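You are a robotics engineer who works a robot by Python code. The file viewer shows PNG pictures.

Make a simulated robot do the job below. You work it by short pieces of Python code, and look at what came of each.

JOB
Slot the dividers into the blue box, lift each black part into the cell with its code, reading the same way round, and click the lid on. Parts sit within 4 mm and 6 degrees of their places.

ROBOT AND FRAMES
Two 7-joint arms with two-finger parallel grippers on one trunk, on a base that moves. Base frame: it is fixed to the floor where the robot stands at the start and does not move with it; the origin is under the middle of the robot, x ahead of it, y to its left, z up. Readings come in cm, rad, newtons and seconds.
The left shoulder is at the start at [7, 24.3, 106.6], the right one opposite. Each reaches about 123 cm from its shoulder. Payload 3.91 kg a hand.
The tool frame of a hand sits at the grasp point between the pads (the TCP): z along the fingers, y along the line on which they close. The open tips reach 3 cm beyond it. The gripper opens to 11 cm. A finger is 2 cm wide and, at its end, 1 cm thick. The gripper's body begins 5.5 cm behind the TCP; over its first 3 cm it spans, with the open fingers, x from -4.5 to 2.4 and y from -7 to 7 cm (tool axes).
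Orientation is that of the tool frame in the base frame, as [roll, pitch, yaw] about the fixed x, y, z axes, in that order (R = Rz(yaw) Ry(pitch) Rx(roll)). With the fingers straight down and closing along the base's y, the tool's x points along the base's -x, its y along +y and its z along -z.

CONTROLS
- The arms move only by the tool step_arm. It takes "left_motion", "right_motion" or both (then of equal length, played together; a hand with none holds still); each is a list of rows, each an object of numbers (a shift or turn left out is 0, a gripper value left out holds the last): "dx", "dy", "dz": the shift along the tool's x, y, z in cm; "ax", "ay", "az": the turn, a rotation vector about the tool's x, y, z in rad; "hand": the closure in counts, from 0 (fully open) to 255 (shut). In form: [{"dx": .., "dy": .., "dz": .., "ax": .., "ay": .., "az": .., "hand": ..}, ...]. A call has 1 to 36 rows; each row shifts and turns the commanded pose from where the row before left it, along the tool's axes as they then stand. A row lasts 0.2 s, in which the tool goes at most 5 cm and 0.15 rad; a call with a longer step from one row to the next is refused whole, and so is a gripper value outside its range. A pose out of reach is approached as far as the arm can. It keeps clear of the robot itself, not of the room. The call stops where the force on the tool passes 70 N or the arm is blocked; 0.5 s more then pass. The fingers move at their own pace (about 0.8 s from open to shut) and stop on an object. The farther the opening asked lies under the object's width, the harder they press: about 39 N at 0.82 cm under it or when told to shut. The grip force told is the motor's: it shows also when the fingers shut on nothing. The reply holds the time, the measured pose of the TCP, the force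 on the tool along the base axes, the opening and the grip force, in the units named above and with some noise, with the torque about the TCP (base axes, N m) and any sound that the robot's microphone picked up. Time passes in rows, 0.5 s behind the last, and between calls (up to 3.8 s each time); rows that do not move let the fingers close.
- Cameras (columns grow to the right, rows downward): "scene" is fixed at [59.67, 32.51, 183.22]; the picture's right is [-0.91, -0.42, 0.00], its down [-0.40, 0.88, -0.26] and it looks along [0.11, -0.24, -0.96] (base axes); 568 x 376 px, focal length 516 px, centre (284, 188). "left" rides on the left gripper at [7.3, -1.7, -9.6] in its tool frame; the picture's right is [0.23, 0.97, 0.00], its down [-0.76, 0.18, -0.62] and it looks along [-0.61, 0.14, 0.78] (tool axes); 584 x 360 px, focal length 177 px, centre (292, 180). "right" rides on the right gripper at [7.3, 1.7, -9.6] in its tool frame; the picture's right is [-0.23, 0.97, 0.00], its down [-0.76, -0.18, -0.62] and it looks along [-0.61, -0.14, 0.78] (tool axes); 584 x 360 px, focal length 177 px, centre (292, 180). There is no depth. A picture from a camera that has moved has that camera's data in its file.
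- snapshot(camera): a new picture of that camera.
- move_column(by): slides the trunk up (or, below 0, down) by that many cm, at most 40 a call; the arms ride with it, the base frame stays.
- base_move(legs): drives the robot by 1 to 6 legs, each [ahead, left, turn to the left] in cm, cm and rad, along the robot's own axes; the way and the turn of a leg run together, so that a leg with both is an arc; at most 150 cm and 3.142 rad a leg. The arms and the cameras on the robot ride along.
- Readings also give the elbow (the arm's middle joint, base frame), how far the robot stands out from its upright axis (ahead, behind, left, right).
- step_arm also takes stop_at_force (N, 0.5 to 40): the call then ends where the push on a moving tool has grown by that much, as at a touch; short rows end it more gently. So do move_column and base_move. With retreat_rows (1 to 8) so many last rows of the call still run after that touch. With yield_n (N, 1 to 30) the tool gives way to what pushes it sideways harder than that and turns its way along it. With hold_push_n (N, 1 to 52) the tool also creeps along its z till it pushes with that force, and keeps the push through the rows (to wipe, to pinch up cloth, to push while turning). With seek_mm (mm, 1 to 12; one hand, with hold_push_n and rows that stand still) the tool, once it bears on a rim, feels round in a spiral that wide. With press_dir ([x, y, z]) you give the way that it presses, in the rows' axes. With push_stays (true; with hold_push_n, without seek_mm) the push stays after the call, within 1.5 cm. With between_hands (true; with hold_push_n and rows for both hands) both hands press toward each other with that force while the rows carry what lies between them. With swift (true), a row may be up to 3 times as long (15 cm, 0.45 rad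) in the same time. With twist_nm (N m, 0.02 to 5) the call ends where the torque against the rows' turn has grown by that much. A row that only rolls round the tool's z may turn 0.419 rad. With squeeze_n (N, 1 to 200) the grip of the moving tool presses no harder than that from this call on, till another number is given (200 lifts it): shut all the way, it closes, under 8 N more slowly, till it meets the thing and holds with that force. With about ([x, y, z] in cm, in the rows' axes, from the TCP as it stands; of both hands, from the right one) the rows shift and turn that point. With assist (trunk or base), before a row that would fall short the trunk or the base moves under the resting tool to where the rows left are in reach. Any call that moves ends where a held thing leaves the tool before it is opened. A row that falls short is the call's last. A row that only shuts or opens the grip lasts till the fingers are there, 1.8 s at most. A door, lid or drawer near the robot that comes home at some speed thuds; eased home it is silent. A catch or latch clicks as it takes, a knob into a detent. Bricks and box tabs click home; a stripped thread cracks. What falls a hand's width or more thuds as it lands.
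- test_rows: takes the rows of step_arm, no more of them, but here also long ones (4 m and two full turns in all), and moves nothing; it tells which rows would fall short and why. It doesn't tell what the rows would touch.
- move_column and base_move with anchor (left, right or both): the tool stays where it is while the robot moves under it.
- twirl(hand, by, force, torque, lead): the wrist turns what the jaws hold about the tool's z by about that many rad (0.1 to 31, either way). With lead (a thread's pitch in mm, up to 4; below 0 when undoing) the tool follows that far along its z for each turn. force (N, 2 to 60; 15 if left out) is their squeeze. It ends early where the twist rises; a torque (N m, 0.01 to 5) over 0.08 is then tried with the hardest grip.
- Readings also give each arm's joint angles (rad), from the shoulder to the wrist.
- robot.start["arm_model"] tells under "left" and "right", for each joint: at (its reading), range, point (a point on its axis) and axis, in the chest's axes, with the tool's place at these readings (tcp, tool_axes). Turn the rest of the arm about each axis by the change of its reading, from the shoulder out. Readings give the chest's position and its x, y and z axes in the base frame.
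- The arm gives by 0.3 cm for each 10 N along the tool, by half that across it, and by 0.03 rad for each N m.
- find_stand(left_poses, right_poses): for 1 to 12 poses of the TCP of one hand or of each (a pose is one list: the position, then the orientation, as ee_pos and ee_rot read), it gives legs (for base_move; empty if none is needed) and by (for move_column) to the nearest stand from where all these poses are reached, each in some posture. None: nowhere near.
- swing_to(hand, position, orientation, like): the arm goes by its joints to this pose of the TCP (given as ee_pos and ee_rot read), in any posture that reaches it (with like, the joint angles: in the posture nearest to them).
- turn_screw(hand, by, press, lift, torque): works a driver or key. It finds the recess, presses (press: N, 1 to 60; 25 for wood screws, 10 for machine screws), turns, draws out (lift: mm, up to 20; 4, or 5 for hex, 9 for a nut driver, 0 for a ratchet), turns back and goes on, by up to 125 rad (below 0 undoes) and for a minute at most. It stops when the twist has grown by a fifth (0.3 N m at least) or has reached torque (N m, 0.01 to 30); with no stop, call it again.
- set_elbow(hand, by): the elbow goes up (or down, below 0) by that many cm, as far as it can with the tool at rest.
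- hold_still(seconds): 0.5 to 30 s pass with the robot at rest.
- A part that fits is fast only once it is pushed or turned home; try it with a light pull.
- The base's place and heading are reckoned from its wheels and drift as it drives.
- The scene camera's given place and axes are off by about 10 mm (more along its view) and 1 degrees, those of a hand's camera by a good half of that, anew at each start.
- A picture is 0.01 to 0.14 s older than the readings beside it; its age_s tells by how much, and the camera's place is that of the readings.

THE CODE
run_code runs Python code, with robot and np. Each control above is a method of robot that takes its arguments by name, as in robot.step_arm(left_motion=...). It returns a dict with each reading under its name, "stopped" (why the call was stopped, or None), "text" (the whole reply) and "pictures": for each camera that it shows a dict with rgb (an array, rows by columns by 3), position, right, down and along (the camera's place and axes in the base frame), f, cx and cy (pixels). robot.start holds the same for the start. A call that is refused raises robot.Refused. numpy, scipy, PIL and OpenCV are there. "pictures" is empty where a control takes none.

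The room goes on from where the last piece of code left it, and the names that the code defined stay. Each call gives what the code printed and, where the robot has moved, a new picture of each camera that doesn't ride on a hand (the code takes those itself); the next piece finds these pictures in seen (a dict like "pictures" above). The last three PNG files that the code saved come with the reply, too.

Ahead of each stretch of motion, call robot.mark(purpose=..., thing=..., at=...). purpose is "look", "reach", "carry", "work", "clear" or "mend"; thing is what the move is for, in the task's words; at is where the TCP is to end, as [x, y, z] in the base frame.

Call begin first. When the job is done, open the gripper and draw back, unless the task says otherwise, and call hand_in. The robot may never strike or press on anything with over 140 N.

Request:
begin()

```text
The code runs in /workdir/runs/start0.
clock: 0.0
left_ee_pos: [58.65, 41.49, 110.05]
left_ee_rot: [3.141, 0.0, -3.141]
left_contact_force: [-0.3, 1.1, -0.4]
left_torque: [-0.01, -0.01, -0.01]
left_opening: 10.98
left_grasp_force: 0.0
left_joint angles: [-0.199, 2.143, 0.384, 2.101, 2.122, -1.403, 0.654]
left_elbow: [16.34, 68.84, 135.66]
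right_ee_pos: [62.76, -13.3, 112.8]
right_ee_rot: [-3.14, 0.0, -3.141]
right_contact_force: [0.0, -0.1, 0.1]
right_torque: [0.03, 0.01, -0.01]
right_opening: 10.98
right_grasp_force: 0.1
right_joint angles: [1.632, 0.712, -1.11, 2.026, -1.297, 1.991, -1.759]
right_elbow: [49.68, -57.21, 111.09]
trunk travel left (down, up): [-51.1, 42.9]
robot x, y, heading: [-0.09, -0.03, 0.0]
stands out: [68.1, 27.0, 79.2, 66.1]
chest position: [0.8, 0.14, 106.45]
chest axes: [[1.0, 0.0, -0.0077], [0.0, 1.0, -0.0015], [0.0077, 0.0015, 1.0]]
at 0 s; pictures: scene
```

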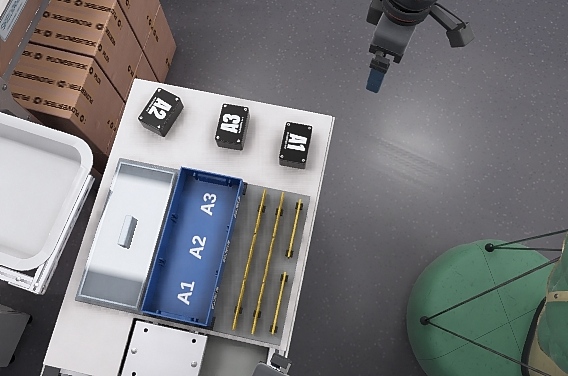

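```python
from PIL import Image
import cv2, json
print(robot.start.keys())
for k,v in robot.start.items():
    if k not in('pictures','text'): print(k,v)
def save(p,name,s=2):
    im=Image.fromarray(p['rgb'].astype(np.uint8)); im=im.resize((im.width*s,im.height*s),Image.BICUBIC); im.save(name)
P0={}
for c in ['scene','left','right']:
    r=robot.snapshot(camera=c); p=r['pictures'][c]; P0[c]=p
    print({k:v for k,v in p.items() if k!='rgb'})
    save(p,c+'.png',3 if c=='scene' else 2)
```

```text
dict_keys(['stopped', 'text', 'clock', 'left_ee_pos', 'left_ee_rot', 'left_contact_force', 'left_torque', 'left_opening', 'left_grasp_force', 'left_joint angles', 'left_elbow', 'right_ee_pos', 'right_ee_rot', 'right_contact_force', 'right_torque', 'right_opening', 'right_grasp_force', 'right_joint angles', 'right_elbow', 'trunk travel left (down, up)', 'robot x, y, heading', 'stands out', 'chest position', 'chest axes', 'pictures', 'arm_model'])
stopped None
clock 0.0
left_ee_pos [58.65, 41.49, 110.05]
left_ee_rot [3.141, 0.0, -3.141]
left_contact_force [-0.3, 1.1, -0.4]
left_torque [-0.01, -0.01, -0.01]
left_opening 10.98
left_grasp_force 0.0
left_joint angles [-0.199, 2.143, 0.384, 2.101, 2.122, -1.403, 0.654]
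left_elbow [16.34, 68.84, 135.66]
right_ee_pos [62.76, -13.3, 112.8]
right_ee_rot [-3.14, 0.0, -3.141]
right_contact_force [0.0, -0.1, 0.1]
right_torque [0.03, 0.01, -0.01]
right_opening 10.98
right_grasp_force 0.1
right_joint angles [1.632, 0.712, -1.11, 2.026, -1.297, 1.991, -1.759]
right_elbow [49.68, -57.21, 111.09]
trunk travel left (down, up) [-51.1, 42.9]
robot x, y, heading [-0.09, -0.03, 0.0]
stands out [68.1, 27.0, 79.2, 66.1]
chest position [0.8, 0.14, 106.45]
chest axes [[1.0, 0.0, -0.0077], [0.0, 1.0, -0.0015], [0.0077, 0.0015, 1.0]]
arm_model {'left': {'at': [-0.19879, 2.14379, 0.38362, 2.10138, 2.12267, -1.40394, 0.65502], 'range': [[-1.15192, 2.96706], [-0.40143, 2.56563], [-2.56563, 2.56563], [0.03491, 2.51327], [-2.86234, 2.86234], [-2.00713, 2.00713], [-3.00197, 3.00197]], 'point': [[6.17, 15.42, 0.14], [6.17, 24.09, 0.16], [7.84, 37.71, 8.81], [15.34, 68.73, 29.5], [30.03, 61.45, 28.97], [56.66, 41.09, 23.68], [56.75, 41.1, 18.18]], 'axis': [[0.0, -1.0, -0.0015], [0.9818, 0.0003, -0.1899], [-0.1029, -0.8395, -0.5335], [0.2195, 0.504, -0.8354], [-0.7846, 0.6001, 0.1558], [-0.6088, -0.7932, -0.0109], [-0.0149, -0.0023, 0.9999]], 'slides': [False, False, False, False, False, False, False], 'tcp': [56.95, 41.13, 4.68], 'tool_axes': [[-0.9999, -0.0003, -0.0149], [-0.0004, 1.0, 0.0023], [0.0149, 0.0023, -0.9999]]}, 'right': {'at': [1.63223, 0.71244, -1.11055, 2.02633, -1.29748, 1.9916, -1.75842], 'range': [[-1.15192, 2.96706], [-0.40143, 2.56563], [-2.56563, 2.56563], [0.03491, 2.51327], [-2.86234, 2.86234], [-2.00713, 2.00713], [-3.00197, 3.00197]], 'point': [[6.17, -15.75, 0.1], [6.17, -24.41, 0.08], [18.42, -35.02, 0.92], [49.06, -57.25, 4.66], [55.12, -44.01, 12.21], [60.72, -13.6, 26.22], [60.8, -13.59, 20.72]], 'axis': [[0.0, -1.0, -0.0015], [0.0691,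 0.0015, -0.9976], [0.755, -0.6537, 0.0513], [-0.3515, -0.3375, 0.8732], [0.165, 0.8958, 0.4126], [-0.9822, 0.1873, -0.0139], [0.0145, 0.0019, -0.9999]], 'slides': [False, False, False, False, False, False, False], 'tcp': [60.99, -13.57, 7.22], 'tool_axes': [[-0.9999, 0.0007, -0.0145], [0.0007, 1.0, 0.0019], [0.0145, 0.0019, -0.9999]]}}
{'position': array([ 59.67,  32.51, 183.22]), 'right': array([-0.909 , -0.4168,  0.    ]), 'down': array([-0.4019,  0.8765, -0.2648]), 'along': array([ 0.1104, -0.2407, -0.9643]), 'f': 516.5, 'cx': 284.0, 'cy': 188.0, 'age_s': 0.088}
{'position': array([ 51.26,  39.87, 119.59]), 'right': array([-0.2281,  0.9737, -0.0016]), 'down': array([0.7615, 0.1795, 0.6227]), 'along': array([ 0.6066,  0.1409, -0.7824]), 'f': 177.4, 'cx': 292.0, 'cy': 180.0, 'age_s': 0.105}
{'position': array([ 55.43, -11.44, 122.33]), 'right': array([ 2.281e-01,  9.737e-01, -8.000e-04]), 'down': array([ 0.7621, -0.178 ,  0.6225]), 'along': array([ 0.6059, -0.1426, -0.7826]), 'f': 177.4, 'cx': 292.0, 'cy': 180.0, 'age_s': 0.108}
at 0 s; pictures: scene.png, left.png, right.png
```

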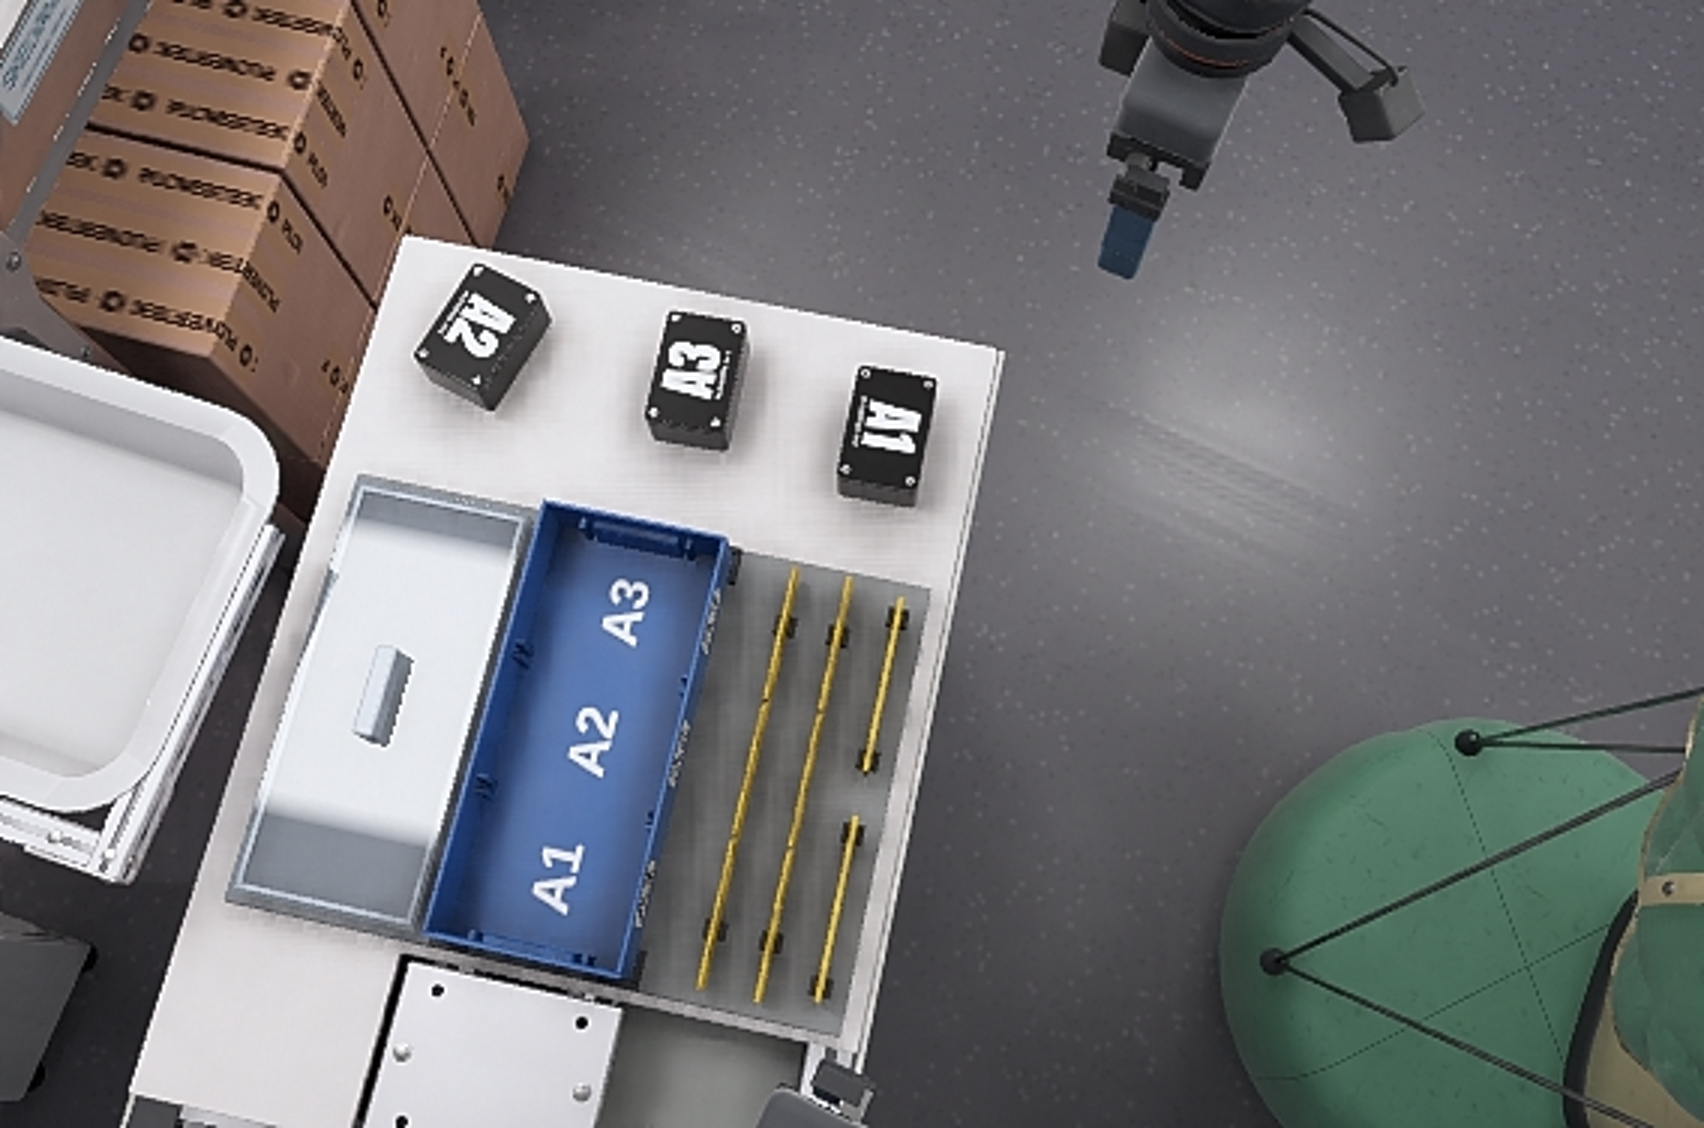

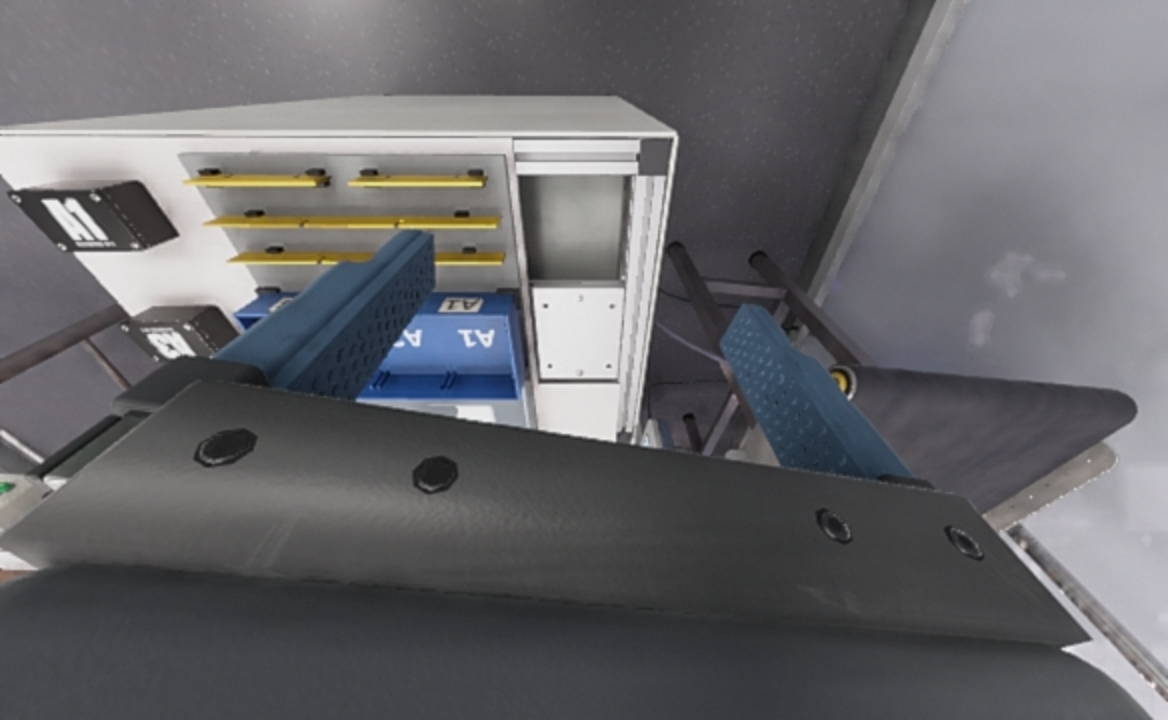

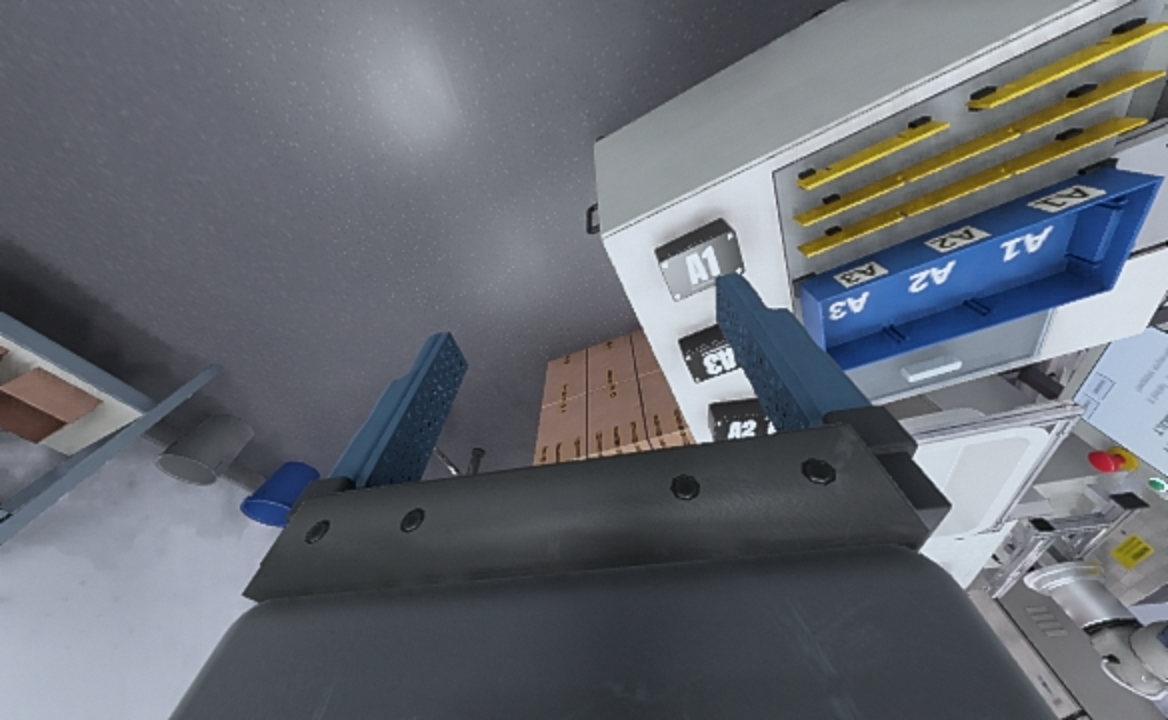

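```python
def snap(c,n=6):
    ps=[robot.snapshot(camera=c)['pictures'][c] for i in range(n)]
    p=dict(ps[-1]); p['rgb']=np.mean([q['rgb'].astype(float) for q in ps],0)
    for k in ['position','right','down','along']: p[k]=np.mean([q[k] for q in ps],0)
    return p
def crop(p,box,name,s=8,gamma=1.0,grid=10,pts=None):
    from PIL import ImageDraw
    x0,y0,x1,y1=box
    a=p['rgb'][y0:y1,x0:x1].astype(np.float32)
    a=255*(a/255)**gamma
    a=cv2.resize(a,None,fx=s,fy=s,interpolation=cv2.INTER_CUBIC)
    im=Image.fromarray(np.clip(a,0,255).astype(np.uint8)); d=ImageDraw.Draw(im)
    if grid:
        for x in range((x0//grid+1)*grid,x1,grid):
            X=(x-x0)*s; d.line([(X,0),(X,8)],fill=(255,0,0)); d.text((X+2,8),str(x),fill=(255,0,0))
        for y in range((y0//grid+1)*grid,y1,grid):
            Y=(y-y0)*s; d.line([(0,Y),(8,Y)],fill=(255,0,0)); d.text((10,Y-4),str(y),fill=(255,0,0))
    if pts is not None:
        for u,v in pts:
            X=(u-x0)*s;Y=(v-y0)*s; d.ellipse([X-2,Y-2,X+2,Y+2],outline=(255,0,0))
    im.save(name)
S0={c:snap(c,8) for c in ['scene','left','right']}
print(robot.snapshot(camera='scene').get('clock'))
crop(S0['scene'],(130,155,260,340),'a.png',7,0.7)
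crop(S0['left'],(80,60,280,225),'b.png',7,0.8)
crop(S0['right'],(380,0,584,205),'c.png',7,0.8)
```

```text
None
at 0 s; pictures: a.png, b.png, c.png
```

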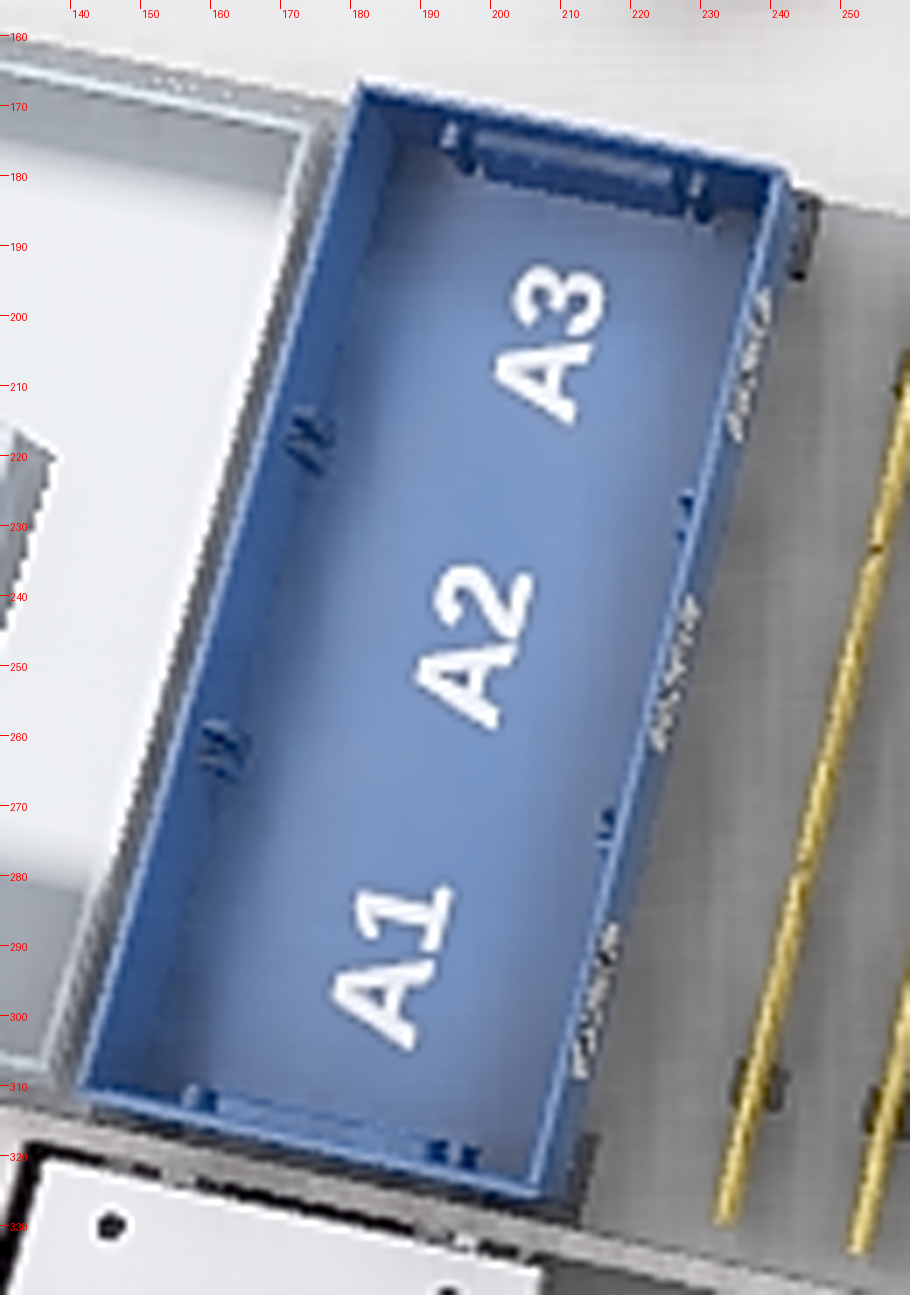

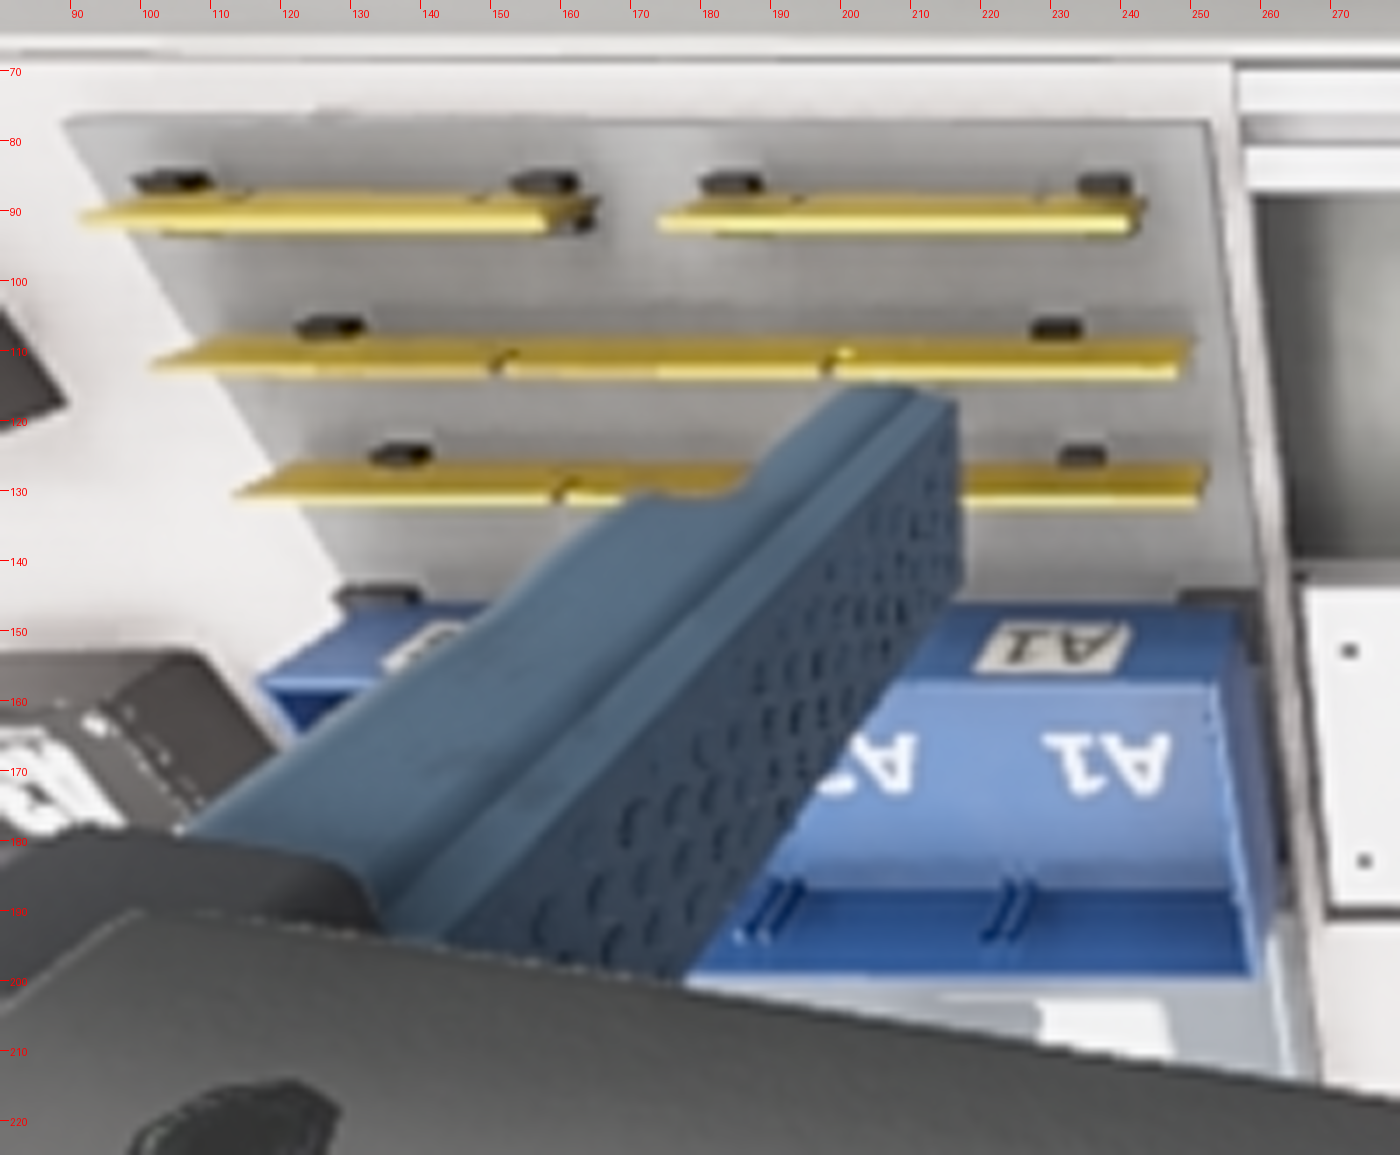

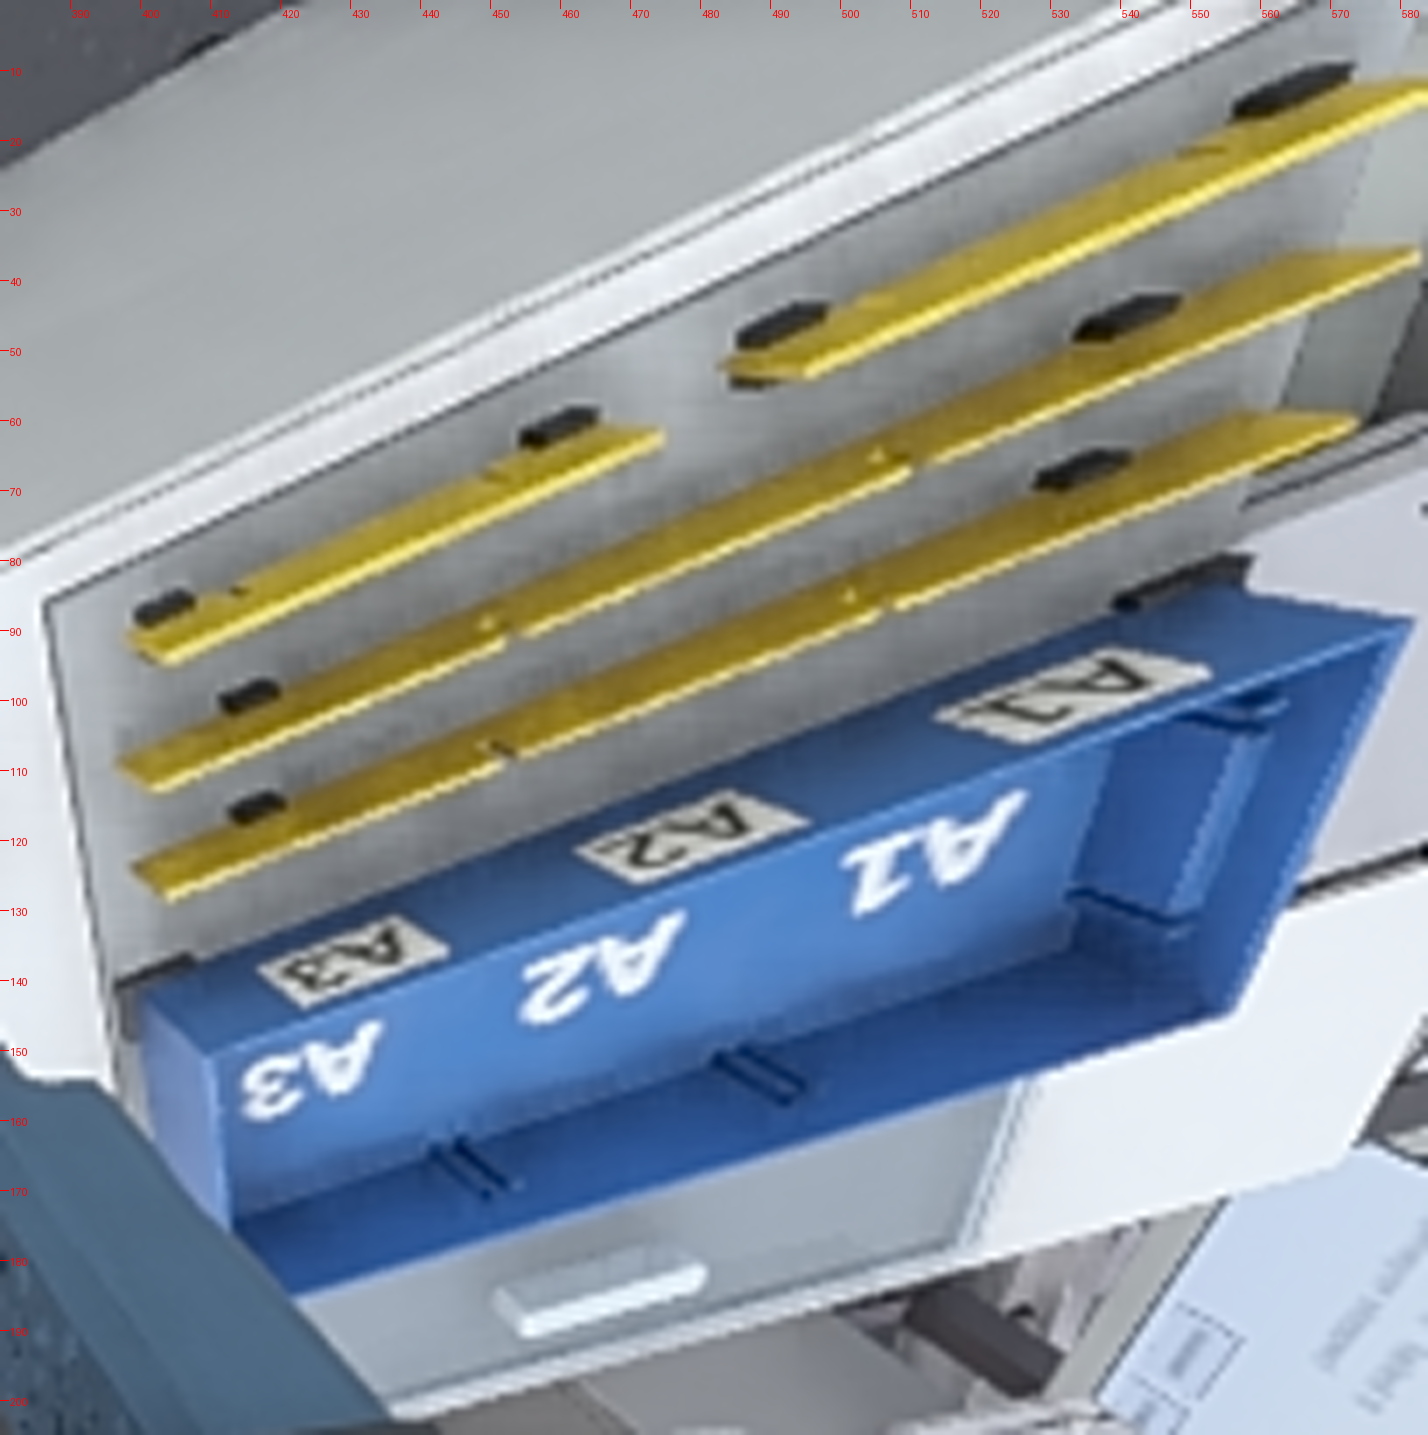

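```python
crop(S0['scene'],(215,170,330,355),'a.png',7,0.9)
crop(S0['scene'],(125,70,340,180),'b.png',7,0.7)
crop(S0['scene'],(65,150,190,320),'c.png',7,1.5)
```

```text
at 0 s; pictures: a.png, b.png, c.png
```

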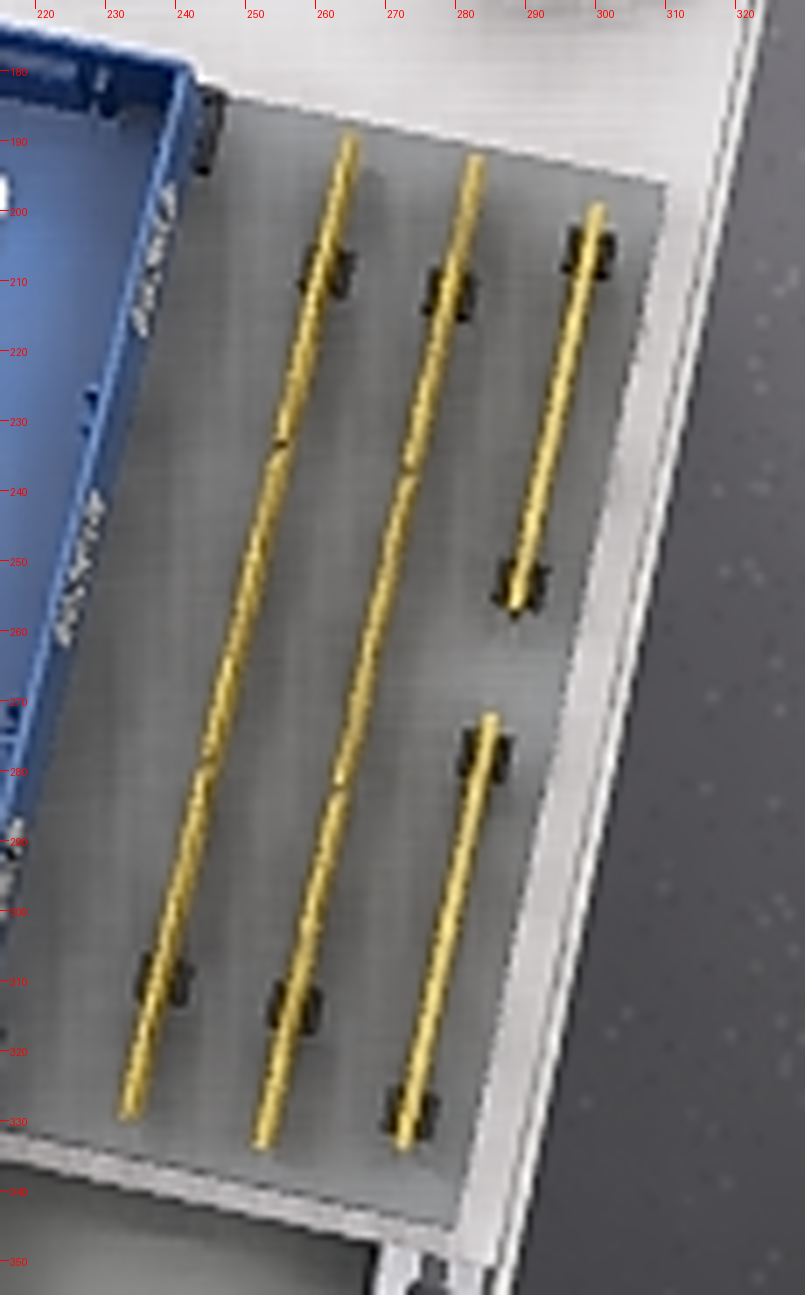

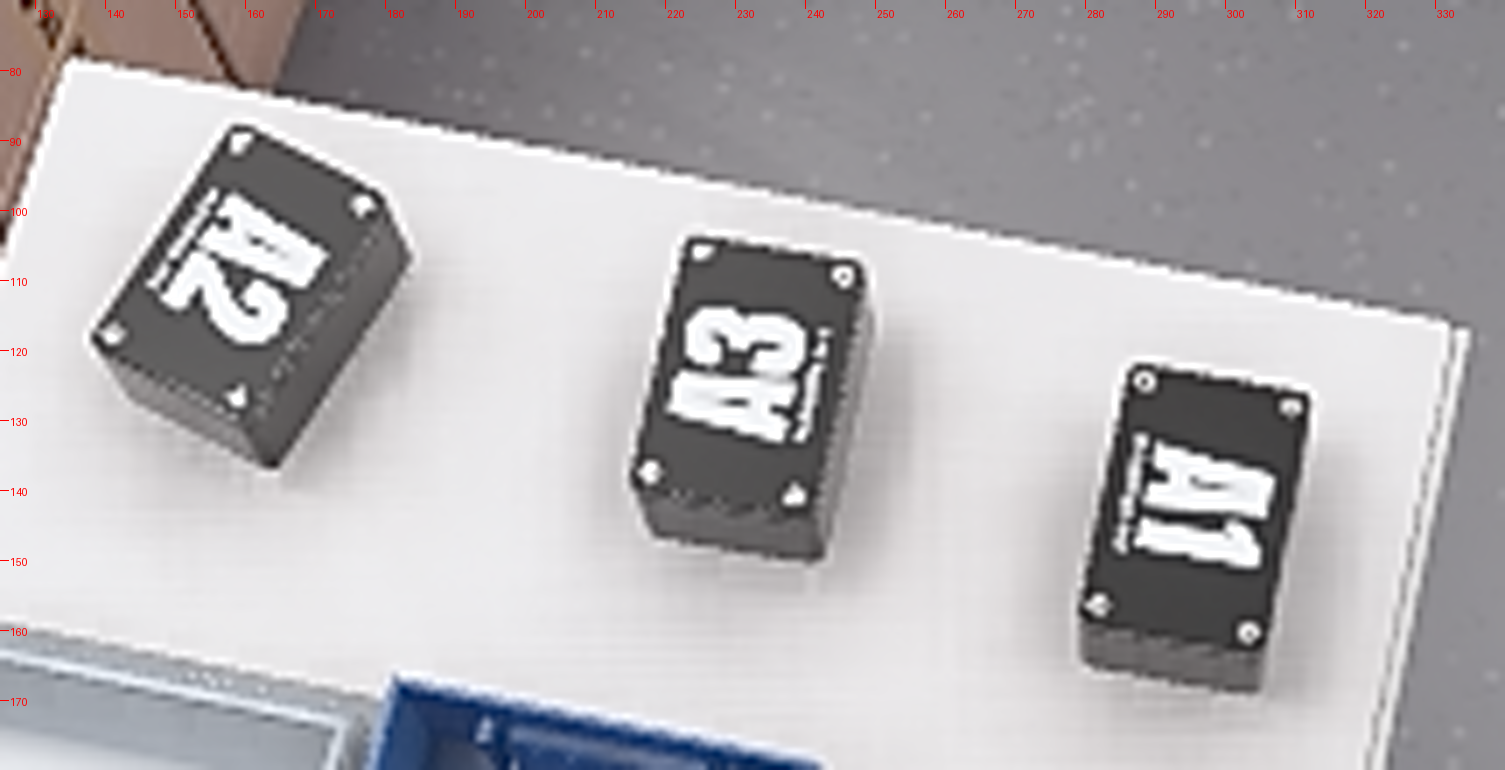

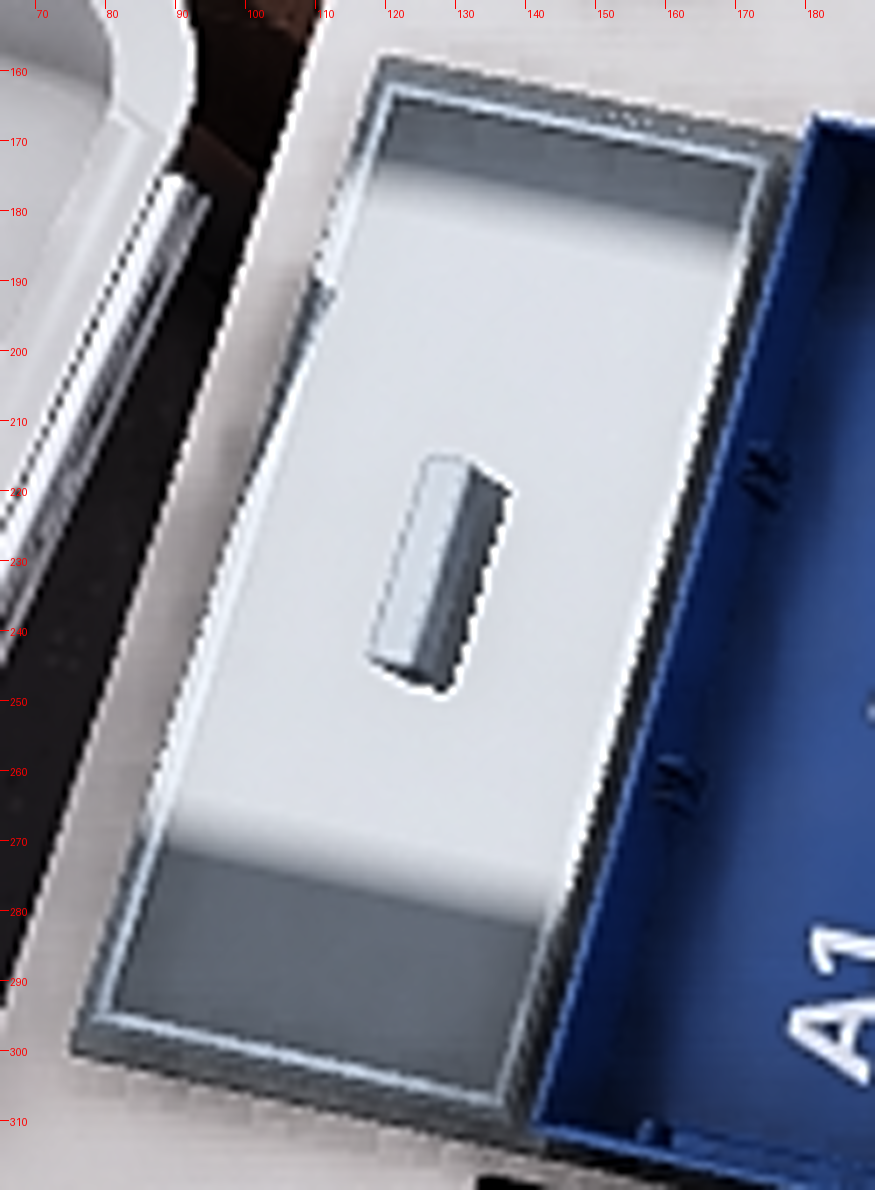

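```python
from scipy.spatial.transform import Rotation as Ro
from scipy.optimize import least_squares
np.set_printoptions(precision=2,suppress=True,linewidth=160)
def cp(x0,y0,s,d): return {k:(x0+v[0]/s,y0+v[1]/s) for k,v in d.items()}
O0={'scene':{**cp(130,155,7,dict(bF3=(360,82),bN3=(787,170),bN1=(540,1198),bF1=(75,1090))),
 **cp(215,170,7,dict(mat3=(667,184),mat1=(458,1229),L1a=(349,131),L1b=(128,1119),L2a=(476,154),L2b=(261,1150),Sa_a=(597,203),Sa_b=(515,607),Sb_a=(491,713),Sb_b=(402,1149),L1n3=(280,443),L1n1=(206,763),L2n3=(408,470),L2n1=(338,790)))},
 'left':cp(80,60,7,dict(bN3=(255,682),bN1=(1218,682),bF1=(1255,975),mat3=(62,120),mat1=(1208,121),L1a=(233,497),L1b=(1201,501),L2a=(150,368),L2b=(1177,372),Sa_a=(78,220),Sa_b=(545,222),Sb_a=(657,222),Sb_b=(1130,224),L1n3=(556,499),L2n3=(494,370),L2n1=(826,371))),
 'right':cp(380,0,7,dict(bN3=(213,1057),bN1=(1413,620),bF1=(1233,1015),mat3=(44,604),L1a=(168,897),L1b=(1356,424),L2a=(155,788),L2b=(1420,256),Sa_a=(165,658),Sa_b=(664,437),Sb_a=(804,373),L1n3=(511,760),L1n1=(886,611),L2n3=(514,638),L2n1=(918,467)))}
def camR(p): 
    R=np.array([p['right'],p['down'],p['along']]).T
    U,_,V=np.linalg.svd(R); return U@V
def proj(p,X,d=np.zeros(6)):
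    R=camR(p); c=p['position']+R@d[:3]; R=R@Ro.from_rotvec(d[3:6]).as_matrix()
    q=(np.asarray(X,float)-c)@R
    return np.stack([p['cx']+p['f']*q[...,0]/q[...,2],p['cy']+p['f']*q[...,1]/q[...,2]],-1)
def ray(p,uv,d=np.zeros(6)):
    R=camR(p); c=p['position']+R@d[:3]; R=R@Ro.from_rotvec(d[3:6]).as_matrix()
    v=R@np.array([(uv[0]-p['cx'])/p['f'],(uv[1]-p['cy'])/p['f'],1]); return c,v/np.linalg.norm(v)
def onz(p,uv,z,d=np.zeros(6)):
    c,v=ray(p,uv,d); return c+v*(z-c[2])/v[2]
cams=['scene','left','right']
names=[k for k in O0['scene'] if sum(k in O0[c] for c in cams)>1]
X0=np.array([onz(S0['scene'],O0['scene'][k],85) for k in names])
sig={'scene':np.array([.7,.7,1.2,.012,.012,.012]),'left':np.array([.4,.4,.6,.007,.007,.007]),'right':np.array([.4,.4,.6,.007,.007,.007])}
def res(x):
    D=x[:18].reshape(3,6);X=x[18:].reshape(-1,3);r=[]
    for i,c in enumerate(cams):
        r+=list(D[i]/sig[c])
        for j,k in enumerate(names):
            if k in O0[c]: r+=list((proj(S0[c],X[j],D[i])-O0[c][k])/0.4)
    return np.array(r)
s=least_squares(res,np.r_[np.zeros(18),X0.ravel()])
print(s.cost,len(s.fun)); D0=dict(zip(cams,s.x[:18].reshape(3,6)))
for c in cams: print(c,D0[c][:3],np.degrees(D0[c][3:]))
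PT=dict(zip(names,s.x[18:].reshape(-1,3)))
for k in names: print(k,PT[k])
```

```text
12.14331957042592 114
scene [-0.15 -0.09 -0.27] [ 0.55  0.16 -0.42]
left [-0.13  0.29  0.75] [-0.55  0.3  -0.03]
right [-0.09 -0.36 -0.77] [ 0.43 -0.07 -0.2 ]
bN3 [78.97  9.53 88.06]
bN1 [72.58 36.79 87.93]
bF1 [84.44 39.42 88.12]
mat3 [66.05  5.57 82.45]
mat1 [59.23 34.35 82.51]
L1a [74.53  8.74 85.51]
L1b [68.25 35.48 85.52]
L2a [71.02  7.89 85.44]
L2b [64.74 34.62 85.5 ]
Sa_a [67.35  7.68 85.41]
Sa_b [64.7  18.98 85.47]
Sb_a [64.04 21.77 85.52]
Sb_b [61.41 33.1  85.29]
L1n3 [72.41 17.67 85.57]
L1n1 [70.44 26.3  85.49]
L2n3 [68.93 16.82 85.46]
L2n1 [66.89 25.46 85.5 ]
at 0 s; pictures: none, as the robot has not moved
```

```python
v=PT['bN1']-PT['bN3']+PT['L1b']-PT['L1a']+PT['L2b']-PT['L2a']
TH=np.arctan2(-v[0],v[1]); BC=(PT['bN3']+PT['bF1'])/2; BC[2]=0
print(TH,np.degrees(TH),BC)
def Rz(a): return Ro.from_euler('z',a).as_matrix()
def toW(X): return (np.asarray(X,float)-BC)@Rz(TH)
def toB(X): return np.asarray(X,float)@Rz(TH).T+BC
for k in names: print(k,toW(PT[k]))
sc=lambda uv,z: toW(onz(S0['scene'],uv,z,D0['scene']))
print('bF3',sc(O0['scene']['bF3'],88.05))
scr=cp(125,70,7,dict(A2a=(240,140),A2b=(362,204),A2c=(236,397),A2d=(112,334),A3a=(702,251),A3b=(844,275),A3c=(794,495),A3d=(649,471),A1a=(1143,381),A1b=(1291,406),A1c=(1249,632),A1d=(1098,604)))
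for k in scr: print(k,sc(scr[k],86.5))
for k,uv in cp(125,70,7,dict(A2bot_c=(272,470),A2bot_b=(413,258),A3bot_c=(822,562),A3bot_d=(652,535),A1bot_c=(1260,695),A1bot_d=(1080,665))).items(): print(k,sc(uv,82.3))
for k,uv in cp(65,150,7,dict(k1=(425,452),k2=(470,462),k3=(416,665),k4=(368,655))).items(): print(k,sc(uv,85.5))
for k,uv in cp(65,150,7,dict(kb2=(513,490),kb3=(448,695),r1=(390,88),r2=(765,162),r3=(500,1103),r4=(100,1015))).items(): print(k,sc(uv,83.2))
for k,uv in cp(130,155,7,dict(A3=(552,343),A2=(478,645),A1=(393,968))).items(): print(k,sc(uv,82.8))
def rect(p,d,z,xr,yr,name,ppc=40,gamma=1):
    xs=np.arange(xr[1],xr[0],-1/ppc); ys=np.arange(yr[1],yr[0],-1/ppc)
    Y,X=np.meshgrid(ys,xs); W=np.stack([X,Y,np.full_like(X,z)],-1)
    uv=proj(p,toB(W),d)-0.5
    a=cv2.remap(p['rgb'].astype(np.float32),uv[...,0].astype(np.float32),uv[...,1].astype(np.float32),cv2.INTER_CUBIC)
    a=np.clip(255*(np.clip(a,0,255)/255)**gamma,0,255).astype(np.uint8)
    from PIL import ImageDraw
    im=Image.fromarray(a); dr=ImageDraw.Draw(im)
    for x in range(int(np.ceil(xr[0])),int(np.floor(xr[1]))+1):
        r=(xr[1]-x)*ppc; dr.line([(0,r),(8,r)],fill=(255,0,0)); dr.text((10,r-5),str(x),fill=(255,0,0))
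    for y in range(int(np.ceil(yr[0])),int(np.floor(yr[1]))+1):
        c=(yr[1]-y)*ppc; dr.line([(c,0),(c,8)],fill=(255,0,0)); dr.text((c-4,10),str(y),fill=(255,0,0))
    if name: im.save(name)
    return a
rect(S0['scene'],D0['scene'],85.5,(-21,21),(-31,17),'a.png',30,0.8)
crop(S0['right'],(315,95,400,225),'b.png',9,0.8)
crop(S0['left'],(0,80,130,190),'c.png',9,0.8)
```

```text
0.2304097074247477 13.201503794282152 [81.7  24.47  0.  ]
bN3 [ -6.08 -13.93  88.06]
bN1 [-6.06 14.08 87.93]
bF1 [ 6.08 13.93 88.12]
mat3 [-19.56 -14.83  82.45]
mat1 [-19.62  14.75  82.51]
L1a [-10.57 -13.68  85.51]
L1b [-10.58  13.79  85.52]
L2a [-14.19 -13.7   85.44]
L2b [-14.19  13.75  85.5 ]
Sa_a [-17.8  -13.07  85.41]
Sa_b [-17.8   -1.46  85.47]
Sb_a [-17.82   1.4   85.52]
Sb_b [-17.78  13.03  85.29]
L1n3 [-10.6   -4.5   85.57]
L1n1 [-10.55   4.35  85.49]
L2n3 [-14.18  -4.54  85.46]
L2n1 [-14.19   4.34  85.5 ]
bF3 [  6.05 -13.97  88.05]
A2a [ 15.22 -29.57  86.5 ]
A2b [ 11.17 -28.32  86.5 ]
A2c [ 13.14 -21.68  86.5 ]
A2d [ 17.18 -22.84  86.5 ]
A3a [  1.07 -28.91  86.5 ]
A3b [ -3.16 -29.03  86.5 ]
A3c [ -3.29 -22.06  86.5 ]
A3d [  0.94 -21.92  86.5 ]
A1a [-12.36 -27.56  86.5 ]
A1b [-16.7  -27.68  86.5 ]
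A1c [-16.85 -20.68  86.5 ]
A1d [-12.49 -20.62  86.5 ]
A2bot_c [ 12.86 -21.13  82.3 ]
A2bot_b [ 10.51 -28.68  82.3 ]
A3bot_c [ -3.89 -21.67  82.3 ]
A3bot_d [  1.25 -21.46  82.3 ]
A1bot_c [-17.43 -20.28  82.3 ]
A1bot_d [-12.06 -20.1   82.3 ]
k1 [14.79 -3.   85.5 ]
k2 [13.49 -2.98 85.5 ]
k3 [13.32  2.78 85.5 ]
k4 [14.68  2.79 85.5 ]
kb2 [12.84 -2.82 83.2 ]
kb3 [12.98  3.17 83.2 ]
r1 [ 19.71 -13.64  83.2 ]
r2 [  8.41 -13.7   83.2 ]
r3 [ 8.45 13.55 83.2 ]
r4 [19.73 13.53 83.2 ]
A3 [ 0.04 -8.95 82.8 ]
A2 [-0.06 -0.06 82.8 ]
A1 [ 0.    9.04 82.8 ]
at 0 s; pictures: a.png, b.png, c.png
```

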